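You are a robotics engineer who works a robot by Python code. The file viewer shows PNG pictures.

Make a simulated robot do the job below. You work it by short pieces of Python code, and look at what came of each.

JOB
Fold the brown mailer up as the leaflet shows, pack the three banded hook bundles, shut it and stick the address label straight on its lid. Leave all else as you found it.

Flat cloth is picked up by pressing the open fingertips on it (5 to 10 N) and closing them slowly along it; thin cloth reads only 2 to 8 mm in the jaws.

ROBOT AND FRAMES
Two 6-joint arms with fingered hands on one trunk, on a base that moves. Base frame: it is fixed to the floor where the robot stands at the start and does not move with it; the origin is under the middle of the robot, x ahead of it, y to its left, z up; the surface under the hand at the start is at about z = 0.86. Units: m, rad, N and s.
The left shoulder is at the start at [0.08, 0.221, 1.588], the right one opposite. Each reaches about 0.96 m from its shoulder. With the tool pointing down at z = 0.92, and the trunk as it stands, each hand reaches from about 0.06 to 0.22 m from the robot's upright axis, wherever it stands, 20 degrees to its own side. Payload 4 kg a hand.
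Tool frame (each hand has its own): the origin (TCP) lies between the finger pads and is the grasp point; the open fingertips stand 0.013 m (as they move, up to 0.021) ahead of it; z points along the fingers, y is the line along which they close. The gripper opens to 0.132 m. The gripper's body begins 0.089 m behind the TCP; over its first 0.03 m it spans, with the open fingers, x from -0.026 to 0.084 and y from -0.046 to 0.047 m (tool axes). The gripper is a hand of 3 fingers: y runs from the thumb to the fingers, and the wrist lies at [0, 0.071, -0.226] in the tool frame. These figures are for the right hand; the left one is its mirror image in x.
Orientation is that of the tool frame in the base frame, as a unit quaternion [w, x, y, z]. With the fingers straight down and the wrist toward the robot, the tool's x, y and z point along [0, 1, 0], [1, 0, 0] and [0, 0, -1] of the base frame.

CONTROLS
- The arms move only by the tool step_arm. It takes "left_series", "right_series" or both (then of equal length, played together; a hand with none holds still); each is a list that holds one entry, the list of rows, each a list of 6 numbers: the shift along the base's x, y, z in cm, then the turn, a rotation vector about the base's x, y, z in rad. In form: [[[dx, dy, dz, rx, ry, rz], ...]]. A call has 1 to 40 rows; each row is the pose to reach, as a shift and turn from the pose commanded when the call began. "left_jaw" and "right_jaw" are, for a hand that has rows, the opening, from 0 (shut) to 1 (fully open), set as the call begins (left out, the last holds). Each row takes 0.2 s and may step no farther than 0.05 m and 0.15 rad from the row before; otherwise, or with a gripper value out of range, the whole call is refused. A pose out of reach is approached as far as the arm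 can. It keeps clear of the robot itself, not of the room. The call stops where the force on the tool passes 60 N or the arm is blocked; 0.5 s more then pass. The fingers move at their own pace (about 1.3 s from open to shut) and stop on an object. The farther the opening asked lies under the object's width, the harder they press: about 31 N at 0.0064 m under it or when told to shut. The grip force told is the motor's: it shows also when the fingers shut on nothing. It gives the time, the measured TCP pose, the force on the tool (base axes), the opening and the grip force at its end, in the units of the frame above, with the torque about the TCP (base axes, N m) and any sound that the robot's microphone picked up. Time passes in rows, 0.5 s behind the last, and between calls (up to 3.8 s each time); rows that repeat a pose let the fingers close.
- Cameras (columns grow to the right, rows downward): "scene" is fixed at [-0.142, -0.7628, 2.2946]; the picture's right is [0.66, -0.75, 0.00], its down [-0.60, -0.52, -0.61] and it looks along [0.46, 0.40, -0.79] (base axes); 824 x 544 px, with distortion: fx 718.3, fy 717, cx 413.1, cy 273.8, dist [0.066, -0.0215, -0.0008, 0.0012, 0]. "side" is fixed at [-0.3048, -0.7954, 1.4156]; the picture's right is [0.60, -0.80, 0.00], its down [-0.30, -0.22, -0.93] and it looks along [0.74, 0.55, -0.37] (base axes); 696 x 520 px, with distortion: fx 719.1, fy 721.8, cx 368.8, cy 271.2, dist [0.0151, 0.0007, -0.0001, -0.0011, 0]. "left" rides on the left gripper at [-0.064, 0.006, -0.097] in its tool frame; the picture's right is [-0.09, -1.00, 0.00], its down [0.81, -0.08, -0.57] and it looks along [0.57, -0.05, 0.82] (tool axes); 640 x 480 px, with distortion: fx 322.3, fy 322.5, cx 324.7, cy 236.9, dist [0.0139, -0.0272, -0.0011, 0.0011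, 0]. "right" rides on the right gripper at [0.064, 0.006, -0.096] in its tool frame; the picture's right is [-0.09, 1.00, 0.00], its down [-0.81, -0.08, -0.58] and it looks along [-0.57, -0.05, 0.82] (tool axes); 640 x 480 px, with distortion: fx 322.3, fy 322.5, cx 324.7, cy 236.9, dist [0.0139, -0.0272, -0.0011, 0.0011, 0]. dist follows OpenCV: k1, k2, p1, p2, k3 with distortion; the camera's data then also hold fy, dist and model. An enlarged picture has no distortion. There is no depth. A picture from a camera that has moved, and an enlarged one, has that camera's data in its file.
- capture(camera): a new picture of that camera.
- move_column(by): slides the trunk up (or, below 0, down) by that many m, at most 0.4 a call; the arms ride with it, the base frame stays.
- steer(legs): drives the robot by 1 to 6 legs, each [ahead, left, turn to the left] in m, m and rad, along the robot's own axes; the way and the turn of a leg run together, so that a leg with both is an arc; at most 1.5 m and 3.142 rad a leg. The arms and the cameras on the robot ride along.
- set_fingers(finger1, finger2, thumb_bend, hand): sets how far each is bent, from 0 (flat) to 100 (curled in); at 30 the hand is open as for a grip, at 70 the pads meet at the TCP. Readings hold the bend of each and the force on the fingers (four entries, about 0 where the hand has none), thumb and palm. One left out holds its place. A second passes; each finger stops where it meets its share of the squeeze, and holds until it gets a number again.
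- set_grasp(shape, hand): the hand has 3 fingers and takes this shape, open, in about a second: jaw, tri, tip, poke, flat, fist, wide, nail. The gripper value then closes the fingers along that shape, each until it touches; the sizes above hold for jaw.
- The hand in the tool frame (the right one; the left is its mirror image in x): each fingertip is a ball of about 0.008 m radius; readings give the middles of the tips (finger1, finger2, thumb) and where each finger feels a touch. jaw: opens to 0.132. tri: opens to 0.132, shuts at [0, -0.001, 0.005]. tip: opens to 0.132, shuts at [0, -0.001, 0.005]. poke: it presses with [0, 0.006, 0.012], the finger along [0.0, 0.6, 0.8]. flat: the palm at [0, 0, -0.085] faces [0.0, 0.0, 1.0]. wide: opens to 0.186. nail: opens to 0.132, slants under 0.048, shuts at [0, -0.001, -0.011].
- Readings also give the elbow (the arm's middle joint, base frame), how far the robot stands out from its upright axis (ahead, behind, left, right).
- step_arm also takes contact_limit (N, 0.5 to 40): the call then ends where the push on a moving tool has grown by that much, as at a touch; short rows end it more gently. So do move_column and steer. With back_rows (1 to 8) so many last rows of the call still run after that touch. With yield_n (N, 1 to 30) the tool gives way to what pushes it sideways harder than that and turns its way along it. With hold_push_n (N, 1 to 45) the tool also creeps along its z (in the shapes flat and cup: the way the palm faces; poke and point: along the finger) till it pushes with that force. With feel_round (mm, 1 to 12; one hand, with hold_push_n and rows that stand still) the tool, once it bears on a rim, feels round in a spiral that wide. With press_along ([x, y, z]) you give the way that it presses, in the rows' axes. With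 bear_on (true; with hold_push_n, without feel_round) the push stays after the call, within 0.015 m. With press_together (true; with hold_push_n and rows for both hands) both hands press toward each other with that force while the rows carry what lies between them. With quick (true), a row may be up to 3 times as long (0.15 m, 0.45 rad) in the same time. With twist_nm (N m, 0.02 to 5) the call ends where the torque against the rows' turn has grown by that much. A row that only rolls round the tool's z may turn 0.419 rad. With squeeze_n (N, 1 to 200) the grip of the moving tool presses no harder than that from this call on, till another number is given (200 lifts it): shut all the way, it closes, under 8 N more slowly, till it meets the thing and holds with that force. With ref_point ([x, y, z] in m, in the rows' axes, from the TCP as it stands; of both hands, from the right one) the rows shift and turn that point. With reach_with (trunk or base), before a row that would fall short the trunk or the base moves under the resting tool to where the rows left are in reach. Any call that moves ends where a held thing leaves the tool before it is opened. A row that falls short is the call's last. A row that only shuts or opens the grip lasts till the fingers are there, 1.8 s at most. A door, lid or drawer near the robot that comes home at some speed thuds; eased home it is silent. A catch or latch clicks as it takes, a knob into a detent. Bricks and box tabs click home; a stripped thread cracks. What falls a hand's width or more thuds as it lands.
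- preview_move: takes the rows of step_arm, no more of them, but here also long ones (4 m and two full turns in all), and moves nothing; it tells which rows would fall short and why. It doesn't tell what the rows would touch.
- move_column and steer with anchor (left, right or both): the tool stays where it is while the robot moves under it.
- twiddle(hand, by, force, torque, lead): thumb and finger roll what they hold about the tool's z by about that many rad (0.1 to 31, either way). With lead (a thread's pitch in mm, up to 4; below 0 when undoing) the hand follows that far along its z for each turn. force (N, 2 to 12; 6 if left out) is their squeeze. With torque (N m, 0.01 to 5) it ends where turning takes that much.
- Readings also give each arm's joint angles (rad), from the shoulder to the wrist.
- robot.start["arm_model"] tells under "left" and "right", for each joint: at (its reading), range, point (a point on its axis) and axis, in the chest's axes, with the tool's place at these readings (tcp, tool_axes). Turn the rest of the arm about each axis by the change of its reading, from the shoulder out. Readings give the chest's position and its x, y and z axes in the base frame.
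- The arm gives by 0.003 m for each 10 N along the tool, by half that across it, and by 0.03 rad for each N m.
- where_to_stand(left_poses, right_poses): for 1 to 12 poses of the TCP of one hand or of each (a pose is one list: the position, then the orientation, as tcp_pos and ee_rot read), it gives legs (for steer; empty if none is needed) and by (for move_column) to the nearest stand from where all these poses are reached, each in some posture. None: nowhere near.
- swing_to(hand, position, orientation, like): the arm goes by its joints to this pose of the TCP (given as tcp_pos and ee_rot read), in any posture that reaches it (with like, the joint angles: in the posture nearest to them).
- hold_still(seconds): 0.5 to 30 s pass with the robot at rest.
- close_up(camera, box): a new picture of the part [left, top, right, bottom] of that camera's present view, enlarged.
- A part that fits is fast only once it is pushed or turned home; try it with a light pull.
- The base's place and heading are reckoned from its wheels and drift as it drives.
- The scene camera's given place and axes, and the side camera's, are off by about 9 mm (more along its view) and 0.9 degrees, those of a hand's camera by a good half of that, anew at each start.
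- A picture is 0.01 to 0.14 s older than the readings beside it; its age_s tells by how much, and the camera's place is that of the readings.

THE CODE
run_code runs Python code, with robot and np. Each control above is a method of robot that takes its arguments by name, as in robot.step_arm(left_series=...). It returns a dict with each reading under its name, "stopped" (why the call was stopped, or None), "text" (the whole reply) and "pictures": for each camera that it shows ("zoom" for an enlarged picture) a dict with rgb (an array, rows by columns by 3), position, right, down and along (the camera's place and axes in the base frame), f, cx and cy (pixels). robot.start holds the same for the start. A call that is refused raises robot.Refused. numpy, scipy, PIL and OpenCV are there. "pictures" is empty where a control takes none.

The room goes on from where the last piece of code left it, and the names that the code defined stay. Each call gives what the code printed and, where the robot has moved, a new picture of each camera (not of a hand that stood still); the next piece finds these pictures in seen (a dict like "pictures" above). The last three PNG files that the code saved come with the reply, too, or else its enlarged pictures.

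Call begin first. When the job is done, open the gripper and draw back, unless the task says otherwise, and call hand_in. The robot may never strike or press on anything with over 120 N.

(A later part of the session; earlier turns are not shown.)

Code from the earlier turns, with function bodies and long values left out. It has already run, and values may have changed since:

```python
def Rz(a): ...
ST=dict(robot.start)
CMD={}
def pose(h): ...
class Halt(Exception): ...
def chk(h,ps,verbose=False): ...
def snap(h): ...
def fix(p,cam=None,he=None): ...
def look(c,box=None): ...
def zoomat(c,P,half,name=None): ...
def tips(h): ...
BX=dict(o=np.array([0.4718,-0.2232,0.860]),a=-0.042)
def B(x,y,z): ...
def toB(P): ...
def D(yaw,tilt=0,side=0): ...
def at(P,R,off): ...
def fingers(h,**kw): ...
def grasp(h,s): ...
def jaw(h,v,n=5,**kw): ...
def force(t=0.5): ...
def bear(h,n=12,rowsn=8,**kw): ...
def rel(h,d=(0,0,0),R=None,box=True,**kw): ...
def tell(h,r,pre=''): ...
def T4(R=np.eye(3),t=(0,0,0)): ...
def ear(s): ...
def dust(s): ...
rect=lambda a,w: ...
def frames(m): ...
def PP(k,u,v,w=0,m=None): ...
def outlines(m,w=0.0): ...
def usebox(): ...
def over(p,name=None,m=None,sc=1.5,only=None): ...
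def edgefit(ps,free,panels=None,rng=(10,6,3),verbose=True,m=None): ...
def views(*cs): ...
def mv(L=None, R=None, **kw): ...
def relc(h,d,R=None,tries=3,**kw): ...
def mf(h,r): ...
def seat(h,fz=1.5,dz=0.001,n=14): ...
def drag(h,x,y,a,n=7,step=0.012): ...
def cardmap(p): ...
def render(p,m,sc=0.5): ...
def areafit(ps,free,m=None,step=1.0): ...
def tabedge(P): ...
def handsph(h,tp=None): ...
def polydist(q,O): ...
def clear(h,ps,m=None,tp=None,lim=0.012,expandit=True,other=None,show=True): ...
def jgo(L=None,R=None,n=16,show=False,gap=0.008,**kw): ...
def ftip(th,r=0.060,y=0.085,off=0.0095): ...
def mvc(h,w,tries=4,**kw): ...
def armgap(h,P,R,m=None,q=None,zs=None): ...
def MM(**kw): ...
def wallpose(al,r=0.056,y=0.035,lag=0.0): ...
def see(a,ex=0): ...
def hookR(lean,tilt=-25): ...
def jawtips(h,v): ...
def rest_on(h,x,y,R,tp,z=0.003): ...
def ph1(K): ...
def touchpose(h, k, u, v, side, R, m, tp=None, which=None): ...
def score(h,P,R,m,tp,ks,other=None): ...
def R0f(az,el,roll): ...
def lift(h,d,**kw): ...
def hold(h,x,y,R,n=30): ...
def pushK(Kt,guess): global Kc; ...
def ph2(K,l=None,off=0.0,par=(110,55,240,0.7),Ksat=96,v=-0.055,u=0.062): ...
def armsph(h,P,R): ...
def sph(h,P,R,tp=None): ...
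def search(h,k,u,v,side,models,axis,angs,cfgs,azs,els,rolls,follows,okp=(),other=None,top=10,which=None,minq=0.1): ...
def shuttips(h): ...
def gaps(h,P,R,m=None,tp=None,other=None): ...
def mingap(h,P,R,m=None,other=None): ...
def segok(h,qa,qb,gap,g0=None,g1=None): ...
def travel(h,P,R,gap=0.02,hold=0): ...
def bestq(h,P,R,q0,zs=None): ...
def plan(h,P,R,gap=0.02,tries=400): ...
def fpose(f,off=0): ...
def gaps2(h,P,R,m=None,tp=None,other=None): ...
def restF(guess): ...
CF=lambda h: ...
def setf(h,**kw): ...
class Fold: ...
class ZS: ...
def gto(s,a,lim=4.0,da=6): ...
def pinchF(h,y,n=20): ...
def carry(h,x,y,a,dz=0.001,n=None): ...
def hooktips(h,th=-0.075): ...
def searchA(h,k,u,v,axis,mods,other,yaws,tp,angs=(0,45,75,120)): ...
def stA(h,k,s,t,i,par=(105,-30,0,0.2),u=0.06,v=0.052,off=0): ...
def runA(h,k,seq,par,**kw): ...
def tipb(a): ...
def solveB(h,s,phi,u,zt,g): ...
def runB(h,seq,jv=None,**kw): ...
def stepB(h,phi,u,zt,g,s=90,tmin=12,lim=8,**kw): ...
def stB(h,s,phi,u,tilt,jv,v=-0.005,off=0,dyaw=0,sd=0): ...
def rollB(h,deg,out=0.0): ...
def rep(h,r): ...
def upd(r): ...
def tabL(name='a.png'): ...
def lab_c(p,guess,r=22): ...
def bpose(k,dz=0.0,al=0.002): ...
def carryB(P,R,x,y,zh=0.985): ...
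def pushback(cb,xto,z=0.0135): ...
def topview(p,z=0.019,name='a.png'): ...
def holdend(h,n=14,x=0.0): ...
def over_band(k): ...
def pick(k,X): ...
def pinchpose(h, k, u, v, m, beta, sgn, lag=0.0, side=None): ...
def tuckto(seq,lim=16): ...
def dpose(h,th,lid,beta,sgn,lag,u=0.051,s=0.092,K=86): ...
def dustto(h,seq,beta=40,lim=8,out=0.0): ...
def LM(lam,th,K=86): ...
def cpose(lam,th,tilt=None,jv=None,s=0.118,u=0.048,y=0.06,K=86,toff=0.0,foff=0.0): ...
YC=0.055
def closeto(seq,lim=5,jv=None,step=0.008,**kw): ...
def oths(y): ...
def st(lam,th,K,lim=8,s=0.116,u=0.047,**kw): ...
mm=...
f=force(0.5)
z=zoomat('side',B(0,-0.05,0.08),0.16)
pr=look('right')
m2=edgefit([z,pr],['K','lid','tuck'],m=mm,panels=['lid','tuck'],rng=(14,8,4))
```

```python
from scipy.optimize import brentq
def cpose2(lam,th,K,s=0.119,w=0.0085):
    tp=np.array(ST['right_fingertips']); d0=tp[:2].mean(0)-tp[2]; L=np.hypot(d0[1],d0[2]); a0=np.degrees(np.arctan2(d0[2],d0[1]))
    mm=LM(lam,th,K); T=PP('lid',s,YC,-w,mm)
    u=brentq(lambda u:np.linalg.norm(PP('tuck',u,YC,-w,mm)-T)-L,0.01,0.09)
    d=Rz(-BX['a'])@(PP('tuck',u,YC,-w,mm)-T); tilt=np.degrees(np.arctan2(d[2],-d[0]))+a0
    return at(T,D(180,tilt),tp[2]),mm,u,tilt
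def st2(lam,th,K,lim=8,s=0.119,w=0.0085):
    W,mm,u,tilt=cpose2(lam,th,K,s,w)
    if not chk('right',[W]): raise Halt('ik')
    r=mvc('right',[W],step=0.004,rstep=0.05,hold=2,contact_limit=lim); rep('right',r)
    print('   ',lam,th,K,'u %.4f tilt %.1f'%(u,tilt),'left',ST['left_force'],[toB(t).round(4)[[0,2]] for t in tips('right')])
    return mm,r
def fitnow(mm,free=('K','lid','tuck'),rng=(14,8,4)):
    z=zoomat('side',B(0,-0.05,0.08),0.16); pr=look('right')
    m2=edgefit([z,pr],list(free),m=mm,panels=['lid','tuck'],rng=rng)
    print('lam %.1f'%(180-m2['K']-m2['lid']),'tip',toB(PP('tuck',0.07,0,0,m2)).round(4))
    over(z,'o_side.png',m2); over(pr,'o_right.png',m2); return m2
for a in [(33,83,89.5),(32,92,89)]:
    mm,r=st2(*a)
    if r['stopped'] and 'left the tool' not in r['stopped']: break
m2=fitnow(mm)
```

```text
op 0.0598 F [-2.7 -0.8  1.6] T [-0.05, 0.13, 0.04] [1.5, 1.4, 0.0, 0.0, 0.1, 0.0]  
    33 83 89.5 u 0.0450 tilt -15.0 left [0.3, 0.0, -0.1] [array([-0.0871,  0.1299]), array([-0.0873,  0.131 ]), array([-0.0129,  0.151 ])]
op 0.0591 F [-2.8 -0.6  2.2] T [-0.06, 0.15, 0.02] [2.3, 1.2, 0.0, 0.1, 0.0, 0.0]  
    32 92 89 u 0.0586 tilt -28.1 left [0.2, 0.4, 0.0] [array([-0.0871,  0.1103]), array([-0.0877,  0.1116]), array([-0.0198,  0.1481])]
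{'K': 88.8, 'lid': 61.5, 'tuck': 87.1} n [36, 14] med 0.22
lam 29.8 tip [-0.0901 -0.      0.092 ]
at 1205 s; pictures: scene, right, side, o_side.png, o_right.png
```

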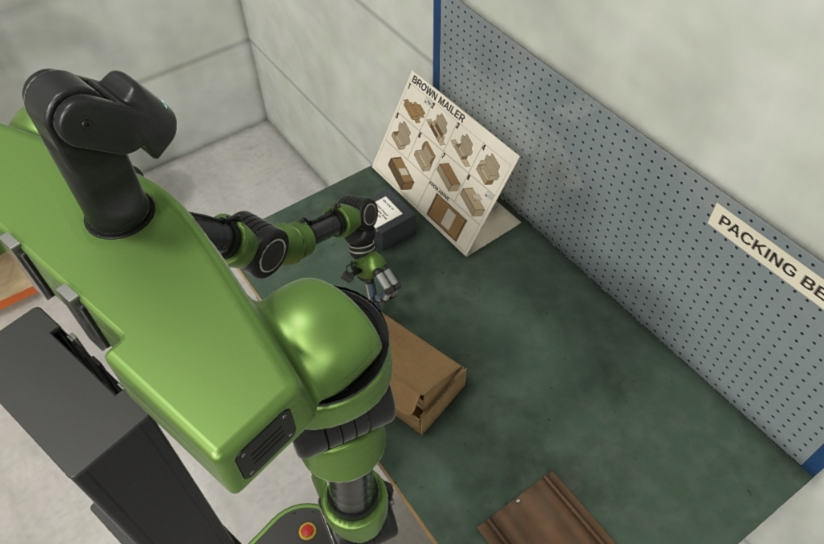

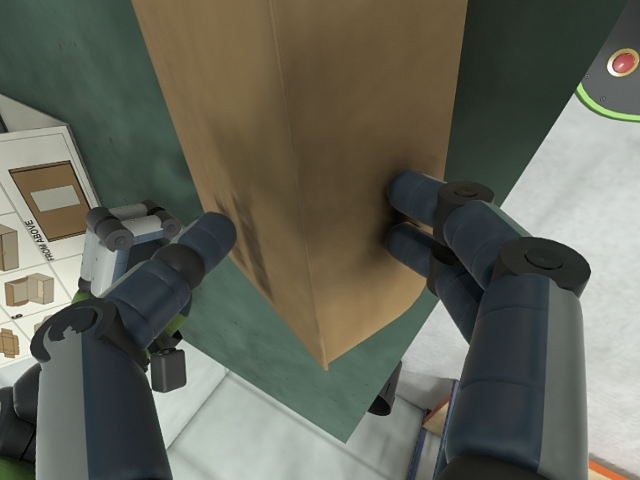

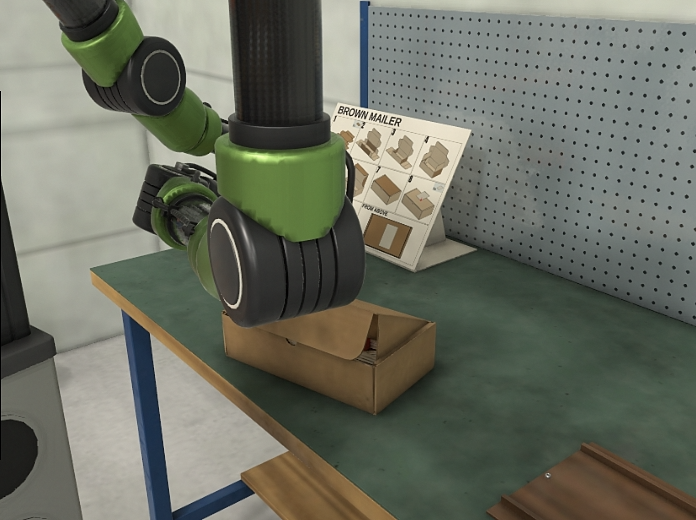

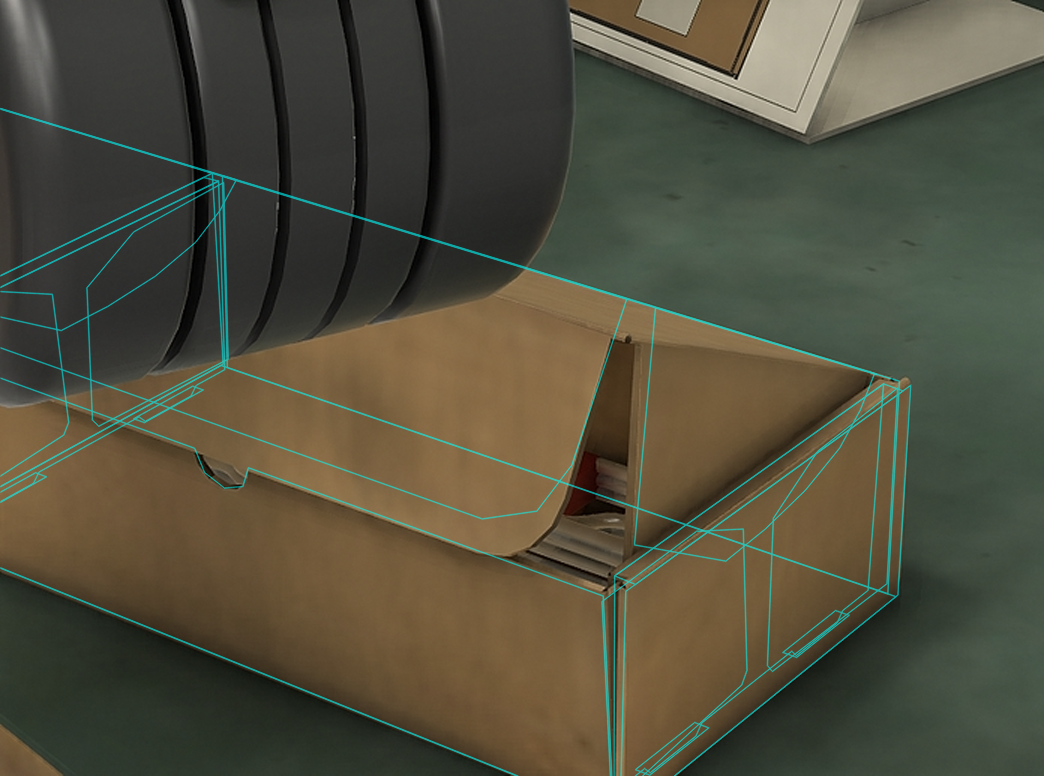

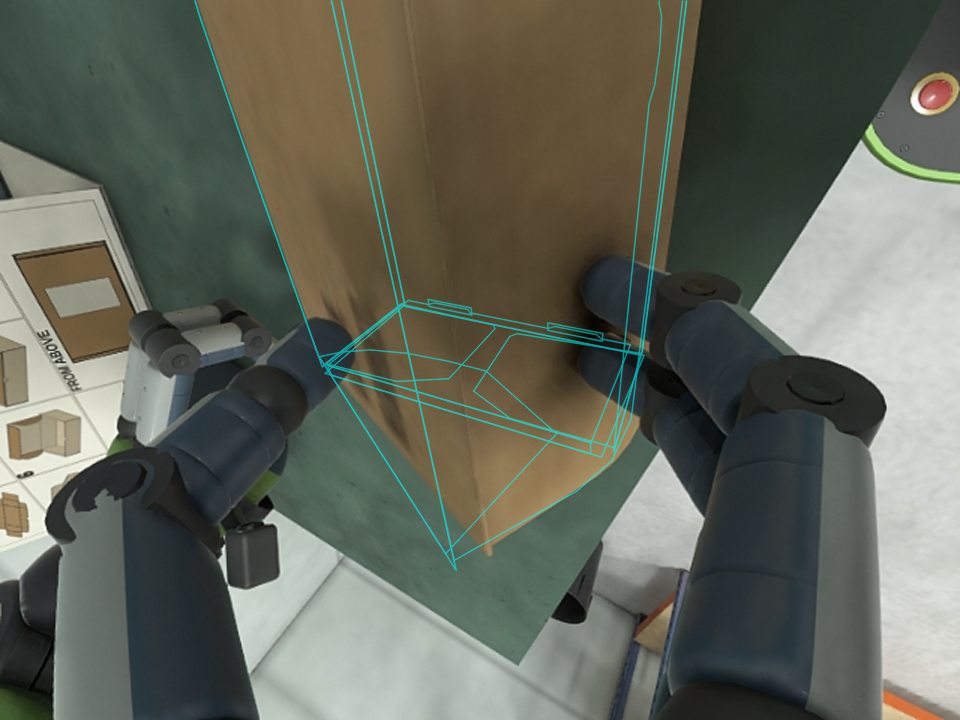

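```python
m2=fitnow(LM(24.5,86,89.5),rng=(10,6,3))
z=zoomat('side',B(-0.08,-0.1,0.08),0.05,'z1.png')
print(toB(PP('F',0.0745,0.05,0,m2)))
```

```text
{'K': 91.3, 'lid': 62.6, 'tuck': 88.7} n [7, 45] med 0.44
lam 26.1 tip [-0.0923  0.      0.0803]
[-0.0821 -0.05    0.0758]
at 1205 s; pictures: o_side.png, o_right.png, z1.png
```

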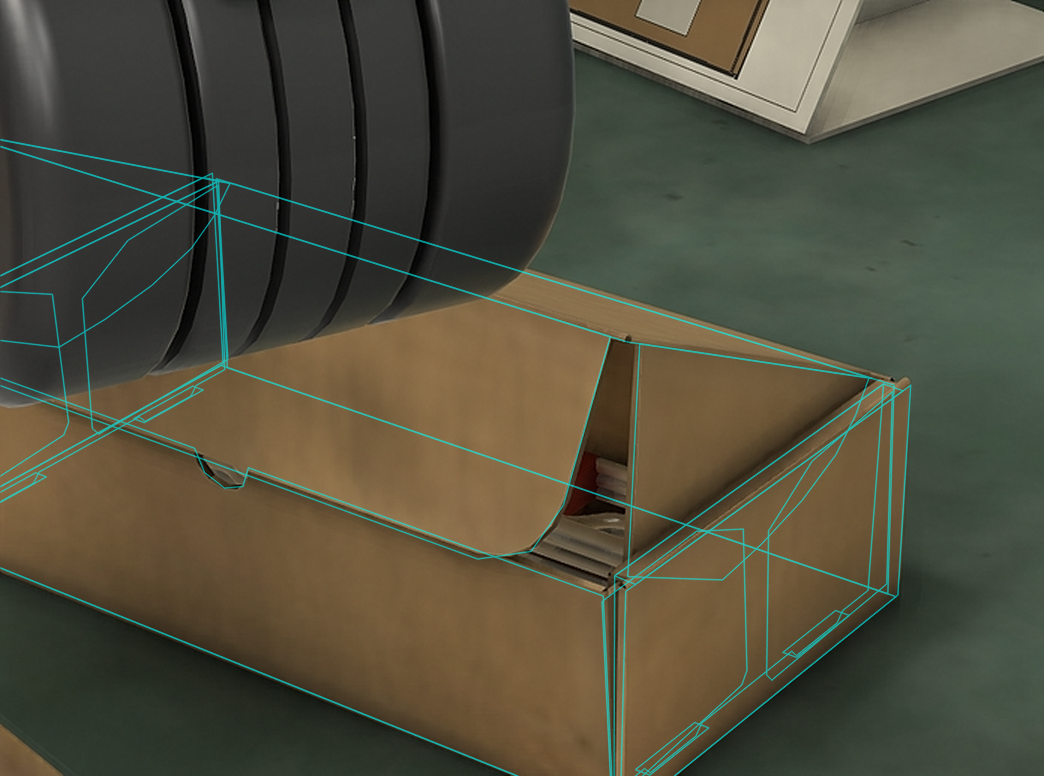

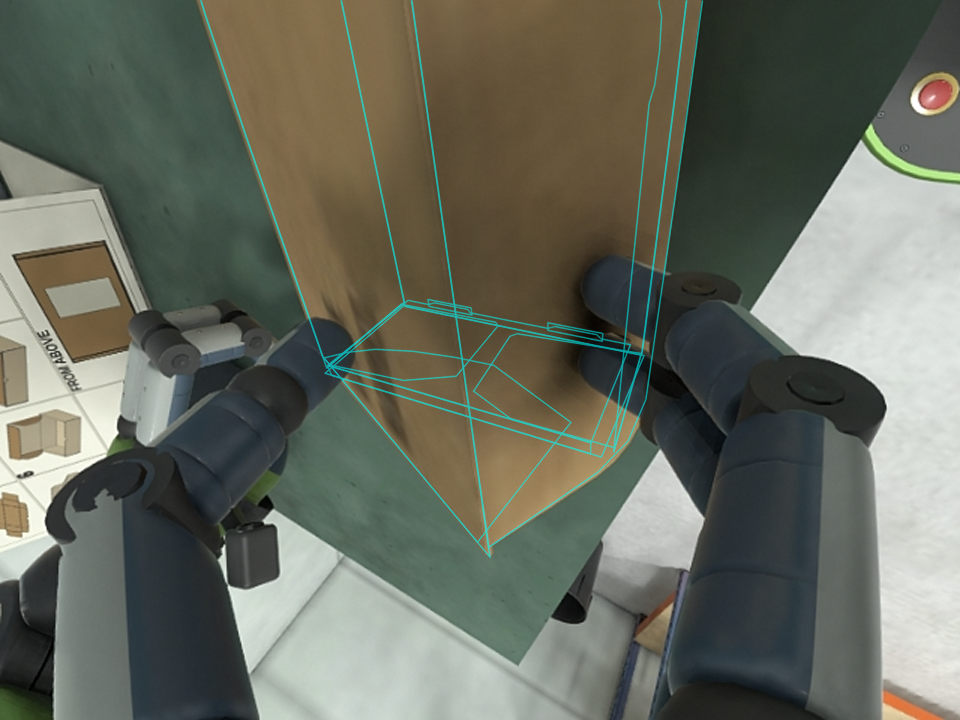

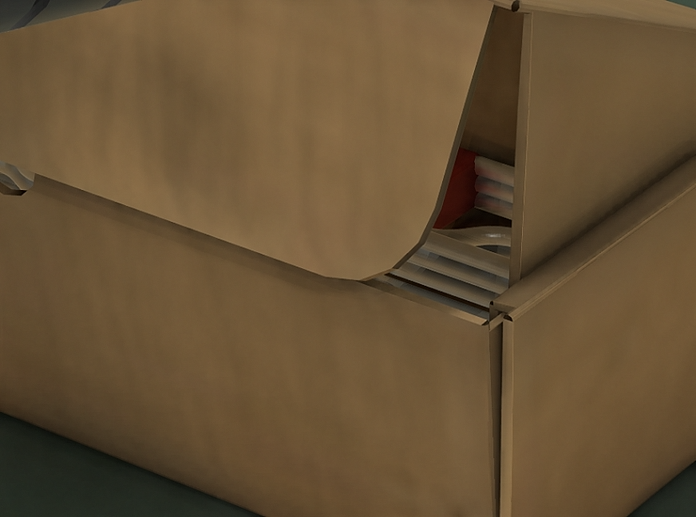

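```python
def fuv(m):
    Fr=frames(m)['tuck']; f=tips('right')[:2].mean(0); return (np.linalg.inv(Fr)@np.r_[f,1])[:3]
print(fuv(m2)); u0,_,w0=fuv(m2)
def fmove(m_from,lam,th,K,lim=8,R=None,du=0):
    u,v,w=fuv(m_from); mm=LM(lam,th,K); tgt=PP('tuck',u+du,v,w,mm); d=tgt-tips('right')[:2].mean(0); d[1]=d[0]*np.tan(BX['a'])
    print('d',d.round(4))
    r=mvc('right',[(CMD['right'][0]+d,CMD['right'][1])],step=0.003,hold=2,contact_limit=lim); rep('right',r)
    print('   left',ST['left_force'],[toB(t).round(4)[[0,2]] for t in tips('right')]); return mm,r
mm,r=fmove(m2,28.5,96,90)
m3=fitnow(mm,rng=(10,6,3)); print(fuv(m3))
z=zoomat('side',B(-0.08,-0.1,0.08),0.05,'z1.png')
```

```text
[ 0.0406  0.0559 -0.0098]
d [0.0073 0.0002 0.0034]
op 0.0598 F [-4.1  0.1  1.9] T [0.02, 0.14, -0.02] [2.8, 1.6, 0.0, 0.0, 0.0, 0.0]  
   left [0.8, 0.1, 0.4] [array([-0.0798,  0.1134]), array([-0.0801,  0.1139]), array([-0.0121,  0.1501])]
{'K': 86.6, 'lid': 66.5, 'tuck': 88.4} n [31, 36] med 0.44
lam 26.9 tip [-0.0865  0.      0.0826]
[ 0.0396  0.0559 -0.0091]
at 1206 s; pictures: scene, right, side, o_side.png, o_right.png, z1.png
```

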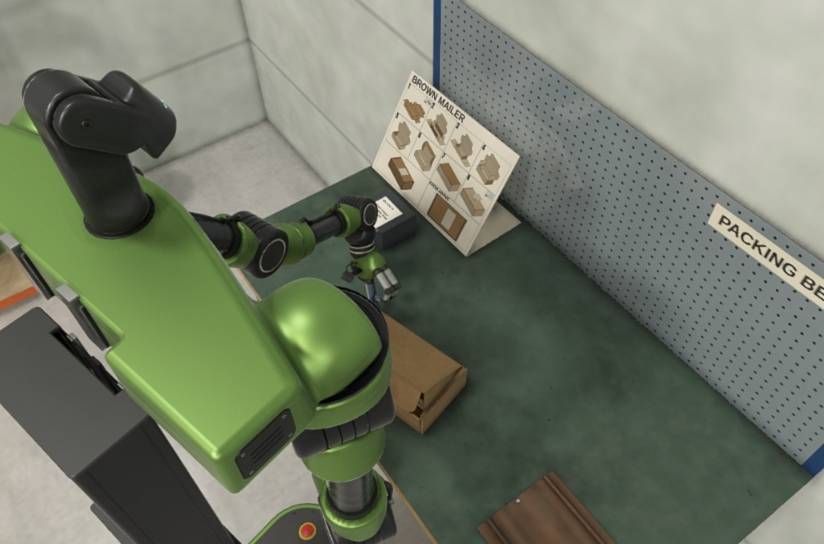

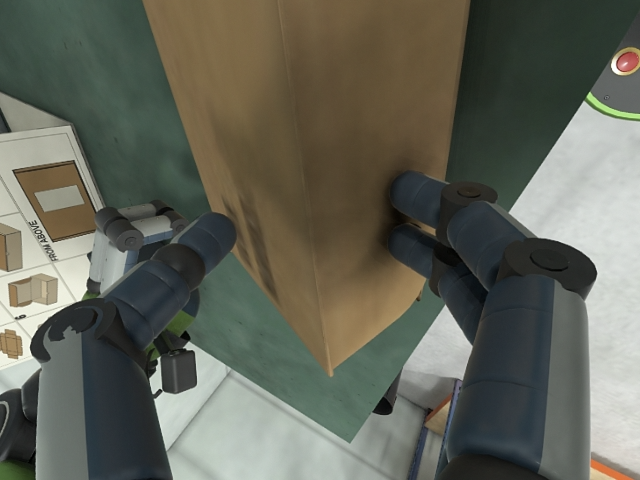

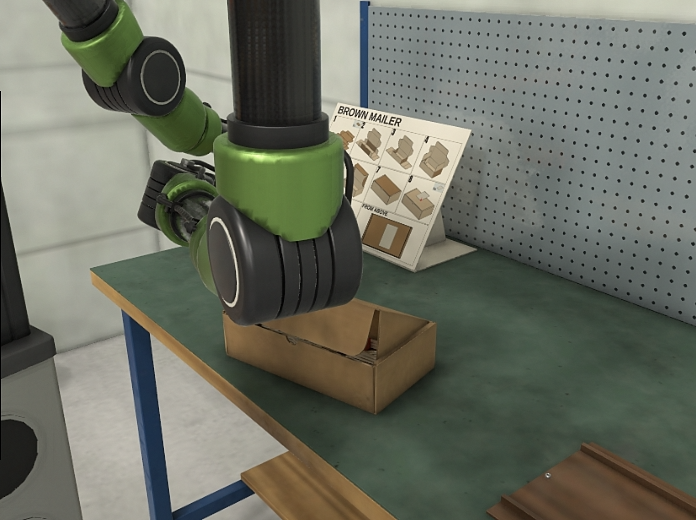

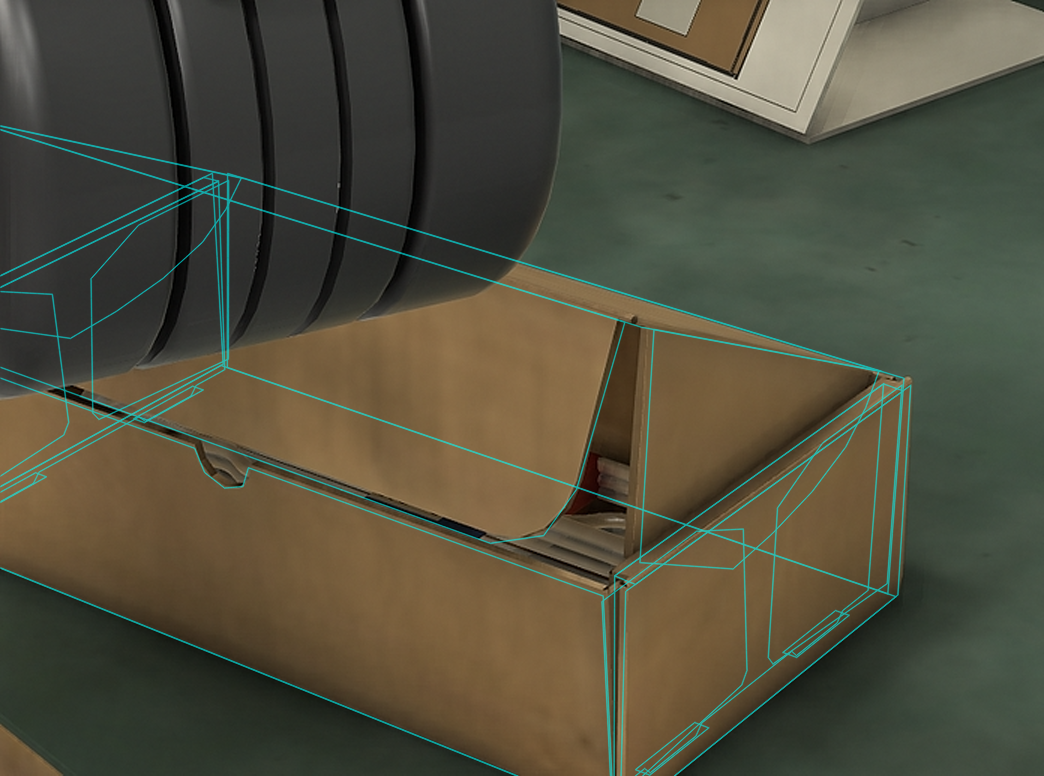

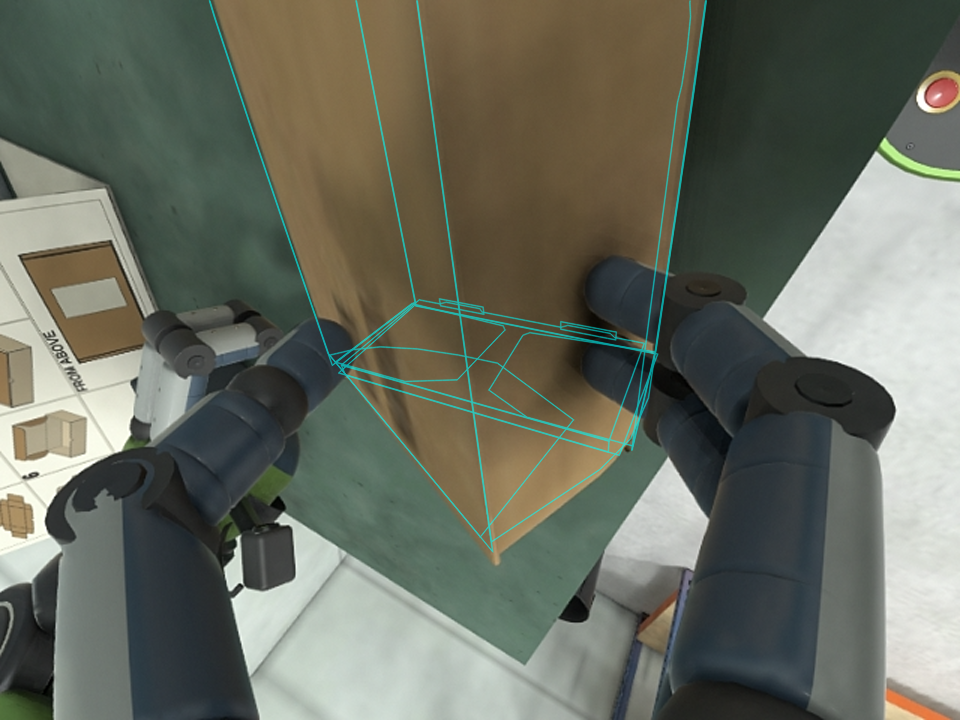

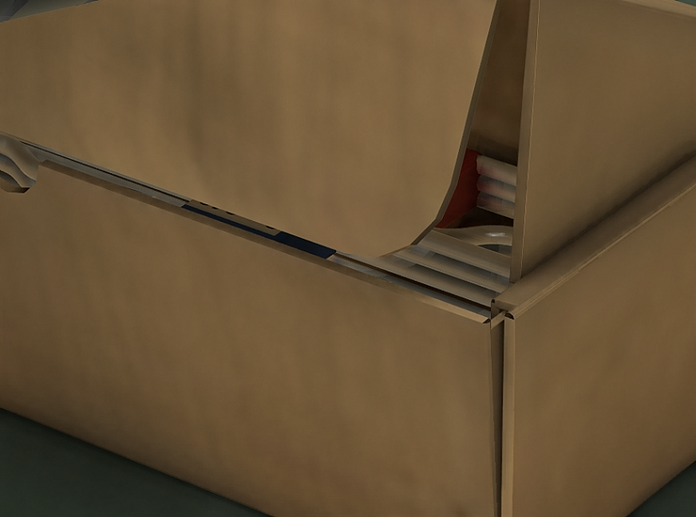

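```python
r=relc('right',[0.006,0,0.0],step=0.003,hold=2,contact_limit=8); rep('right',r); print(ST['left_force'],[toB(t).round(4)[[0,2]] for t in tips('right')])
m3=fitnow(LM(27.5,96,87),rng=(10,6,3)); print(fuv(m3))
z=zoomat('side',B(-0.08,-0.1,0.08),0.05,'z1.png')
```

```text
op 0.0586 F [-5.1  0.5  1.7] T [0.02, 0.17, 0.01] [2.5, 2.8, 0.0, 0.0, 0.0, 0.0]  
[1.8, -0.3, -0.8] [array([-0.0728,  0.1132]), array([-0.0737,  0.1136]), array([-0.0062,  0.1495])]
{'K': 87.3, 'lid': 66.4, 'tuck': 96.1} n [30, 27] med 0.67
lam 26.3 tip [-0.0788 -0.      0.0773]
[ 0.0342  0.0561 -0.0073]
at 1208 s; pictures: scene, right, side, o_side.png, o_right.png, z1.png
```

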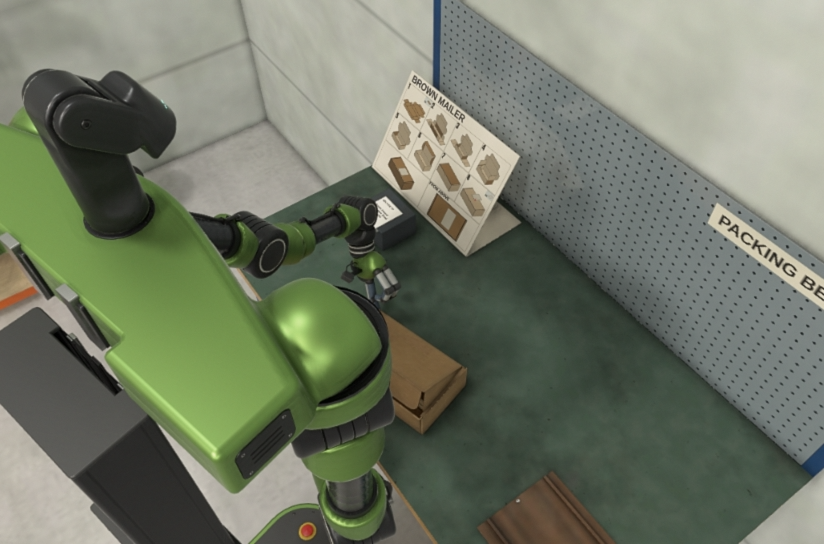

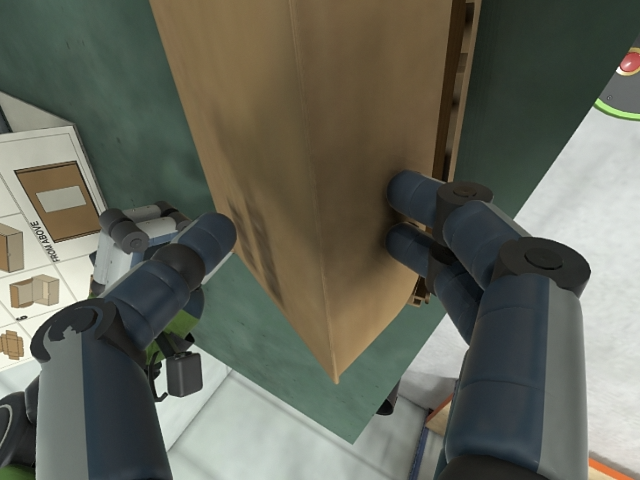

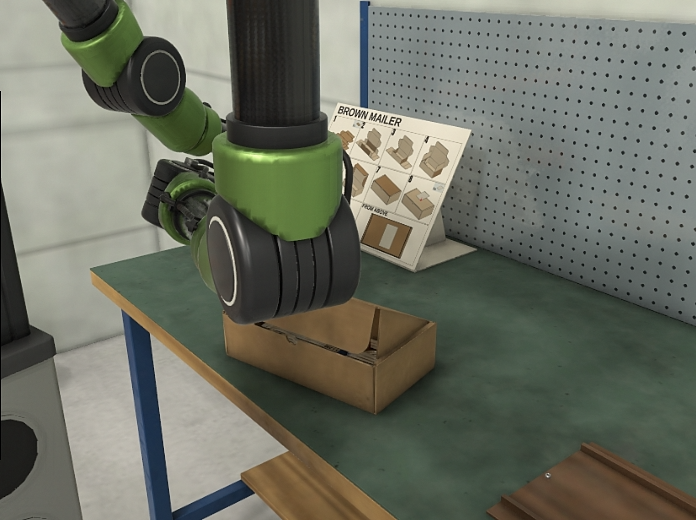

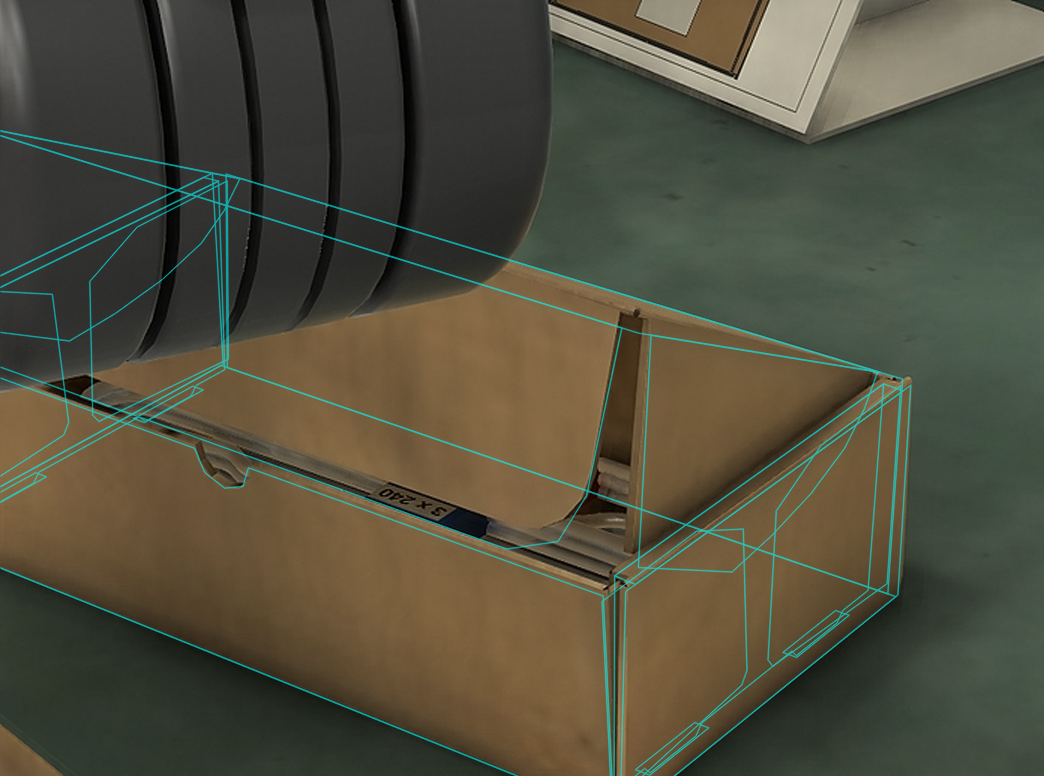

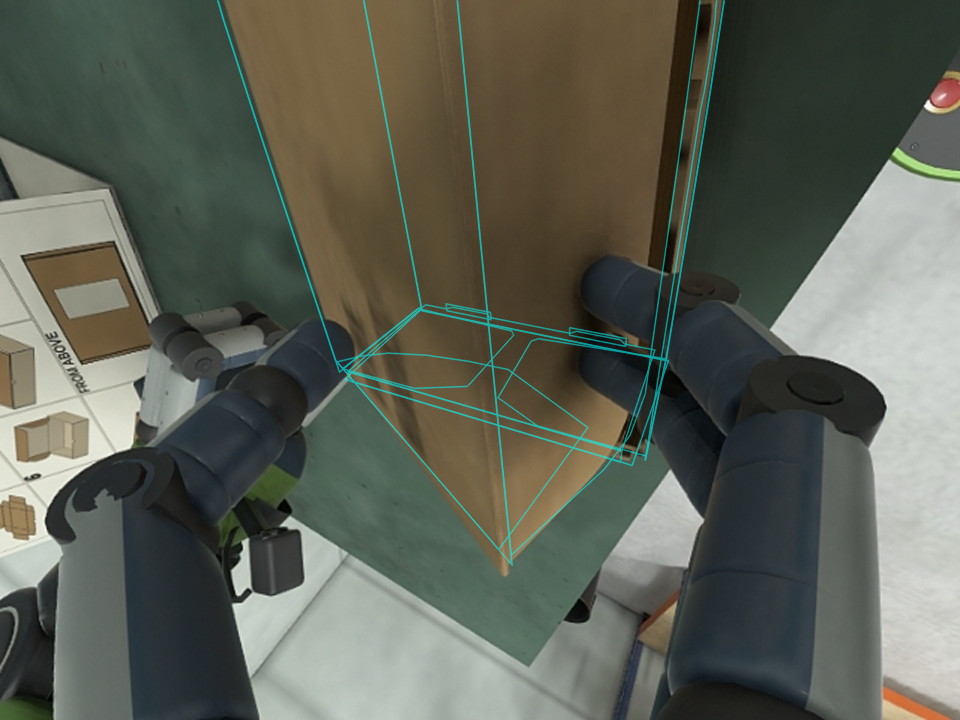

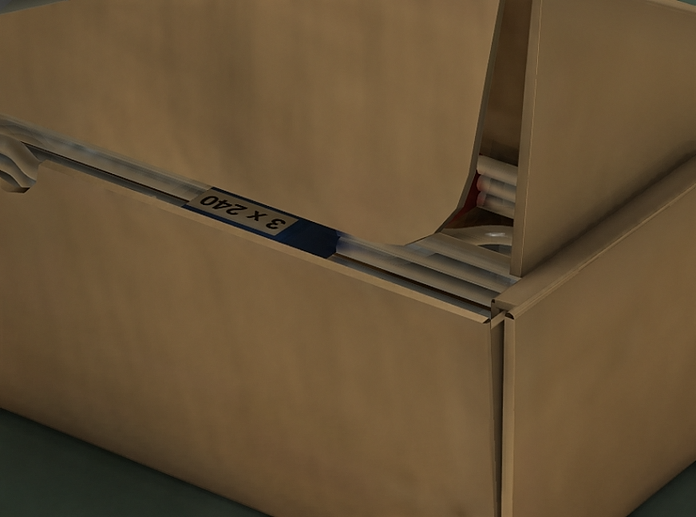

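```python
r=relc('right',[-0.001,0,-0.009],step=0.003,hold=1,contact_limit=6); rep('right',r); print(ST['left_force'],[toB(t).round(4)[[0,2]] for t in tips('right')])
if not r['stopped']:
    r=relc('right',[-0.004,0,-0.010],step=0.003,hold=2,contact_limit=6); rep('right',r); print(ST['left_force'],[toB(t).round(4)[[0,2]] for t in tips('right')])
m3=fitnow(LM(21.5,98,87.5),rng=(10,6,3)); print(fuv(m3))
z=zoomat('side',B(-0.08,-0.1,0.08),0.05,'z1.png')
```

```text
op 0.0591 F [-4.6  0.6  1.5] T [0.03, 0.17, -0.04] [2.3, 2.4, 0.0, 0.0, 0.0, 0.1]  
[1.4, -0.1, 0.3] [array([-0.0731,  0.1046]), array([-0.0737,  0.1038]), array([-0.0062,  0.1425])]
op 0.0591 F [-2.7  0.9  2. ] T [0.04, 0.14, -0.01] [1.8, 1.2, 0.1, 0.1, 0.1, 0.0]  
[0.9, 0.0, 0.3] [array([-0.0767,  0.0946]), array([-0.0772,  0.0938]), array([-0.0097,  0.1325])]
{'K': 89.0, 'lid': 69.4, 'tuck': 100.8} n [2, 35] med 0.15
lam 21.7 tip [-0.0749 -0.      0.0631]
[ 0.0398  0.0555 -0.0078]
at 1211 s; pictures: scene, right, side, o_side.png, o_right.png, z1.png
```

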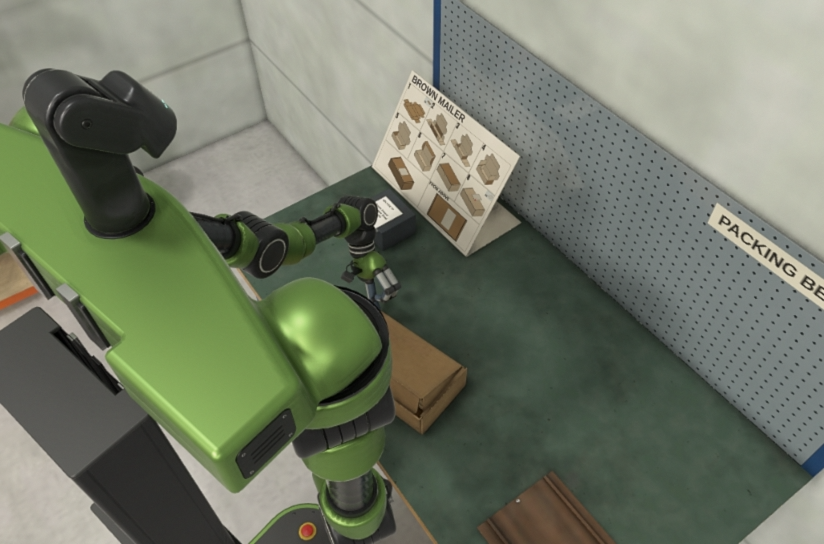

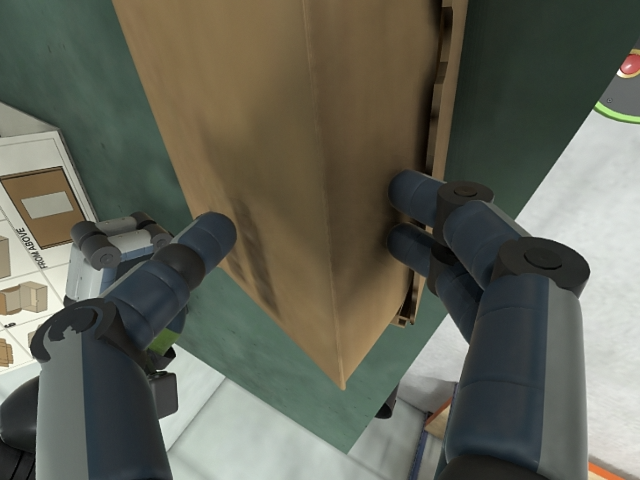

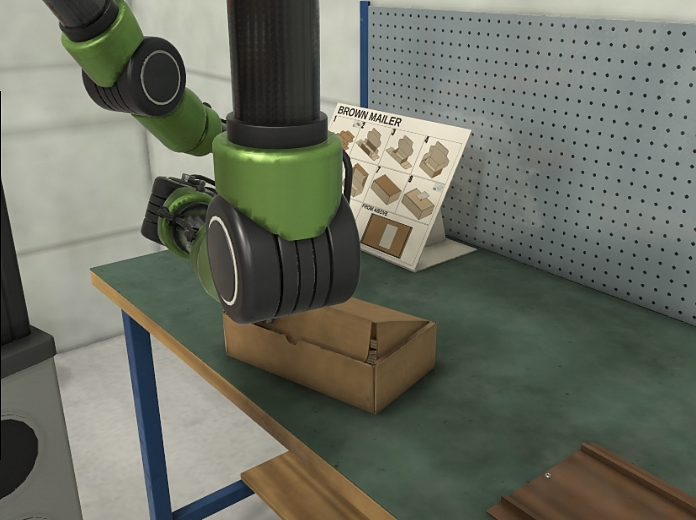

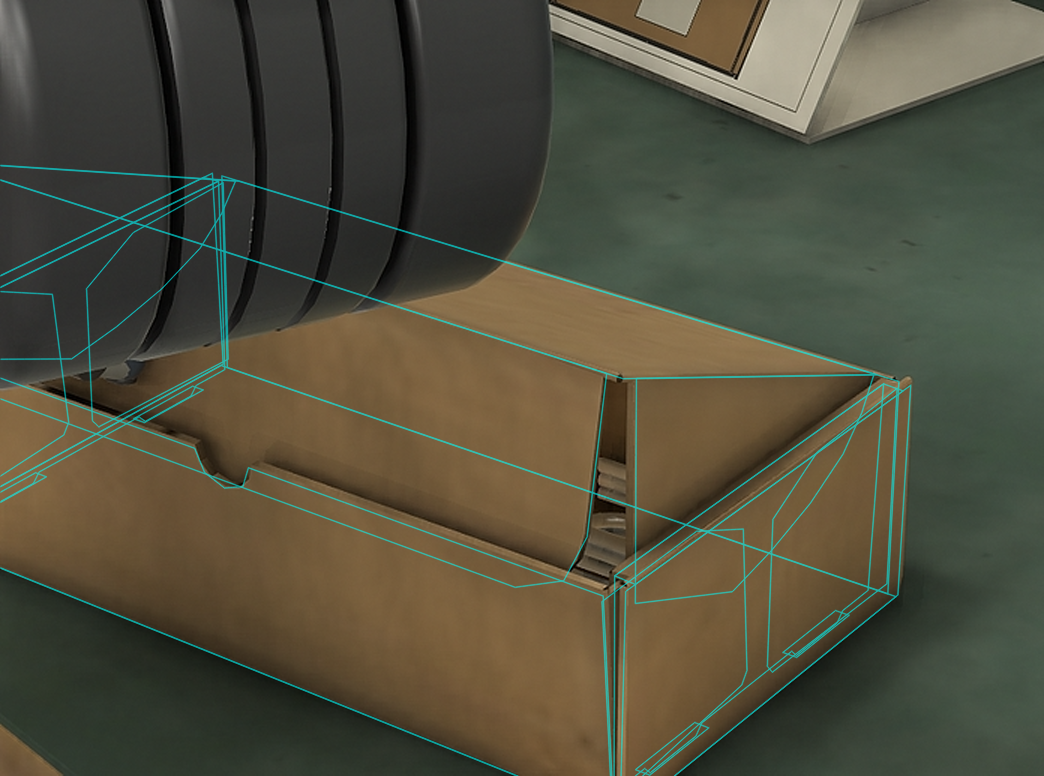

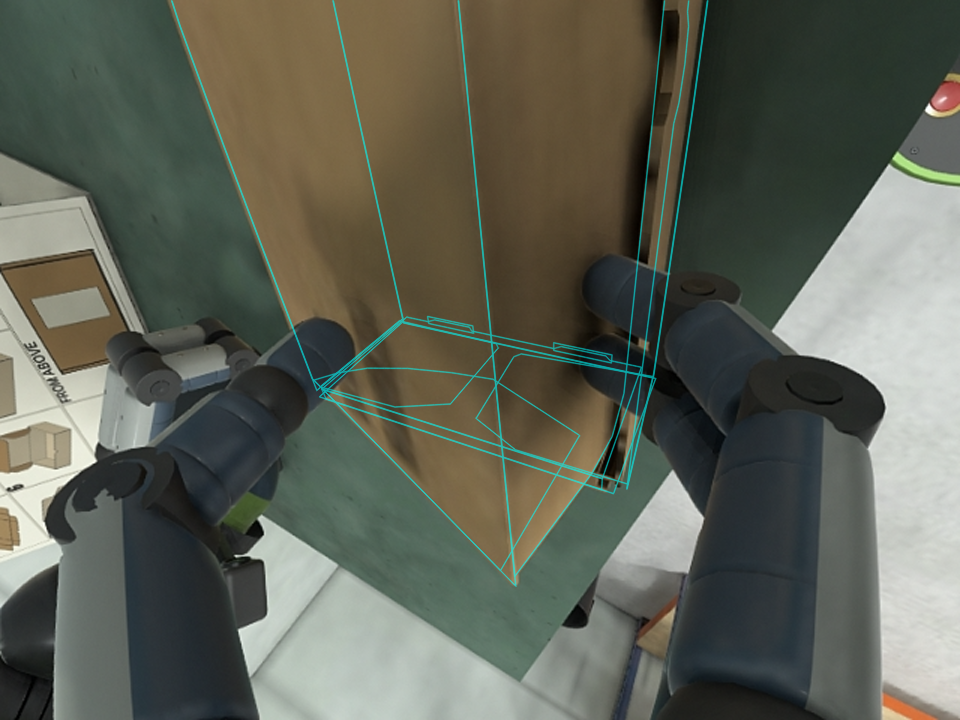

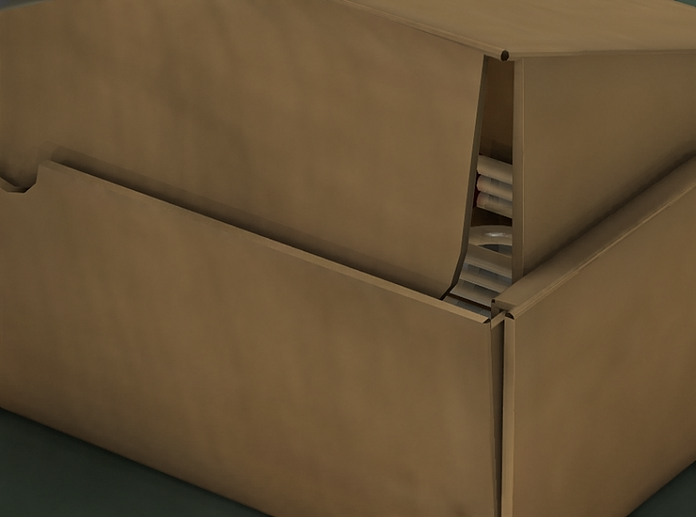

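```python
tp=np.array(ST['right_fingertips']); P0,R0=CMD['right']; fo=tp[:2].mean(0); Fw=P0+R0@fo
print(np.degrees(np.arccos(-R0[2,2])))
ws=[at(Fw,D(180,t),fo) for t in (-24,-20,-17)]
assert chk('right',ws)
r=mvc('right',ws,step=0.004,rstep=0.05,hold=2,contact_limit=6); rep('right',r); print([toB(t).round(4)[[0,2]] for t in tips('right')])
r=relc('right',[-0.010,0,0.001],step=0.003,hold=2,contact_limit=6); rep('right',r); print(ST['left_force'],[toB(t).round(4)[[0,2]] for t in tips('right')])
m3=fitnow(LM(21,97,89),rng=(10,6,3))
```

```text
28.053233029085256
op 0.0598 F [-3.3  0.1  1.6] T [-0.02, 0.08, -0.01] [2.1, 1.3, 0.0, 0.1, 0.6, 0.0]  
[array([-0.0777,  0.0947]), array([-0.0785,  0.0942]), array([-0.0046,  0.118 ])]
op 0.0604 F [ 2.2 -0.3  1.7] T [0.01, -0.06, -0.01] [0.0, 0.0, 0.0, 0.0, 2.5, 0.0]  
[0.5, 0.3, 0.3] [array([-0.0854,  0.0966]), array([-0.0848,  0.0965]), array([-0.0117,  0.1208])]
{'K': 90.2, 'lid': 68.4, 'tuck': 96.9} n [2, 43] med 0.24
lam 21.4 tip [-0.0811 -0.      0.0636]
at 1214 s; pictures: scene, right, side, o_side.png, o_right.png
```

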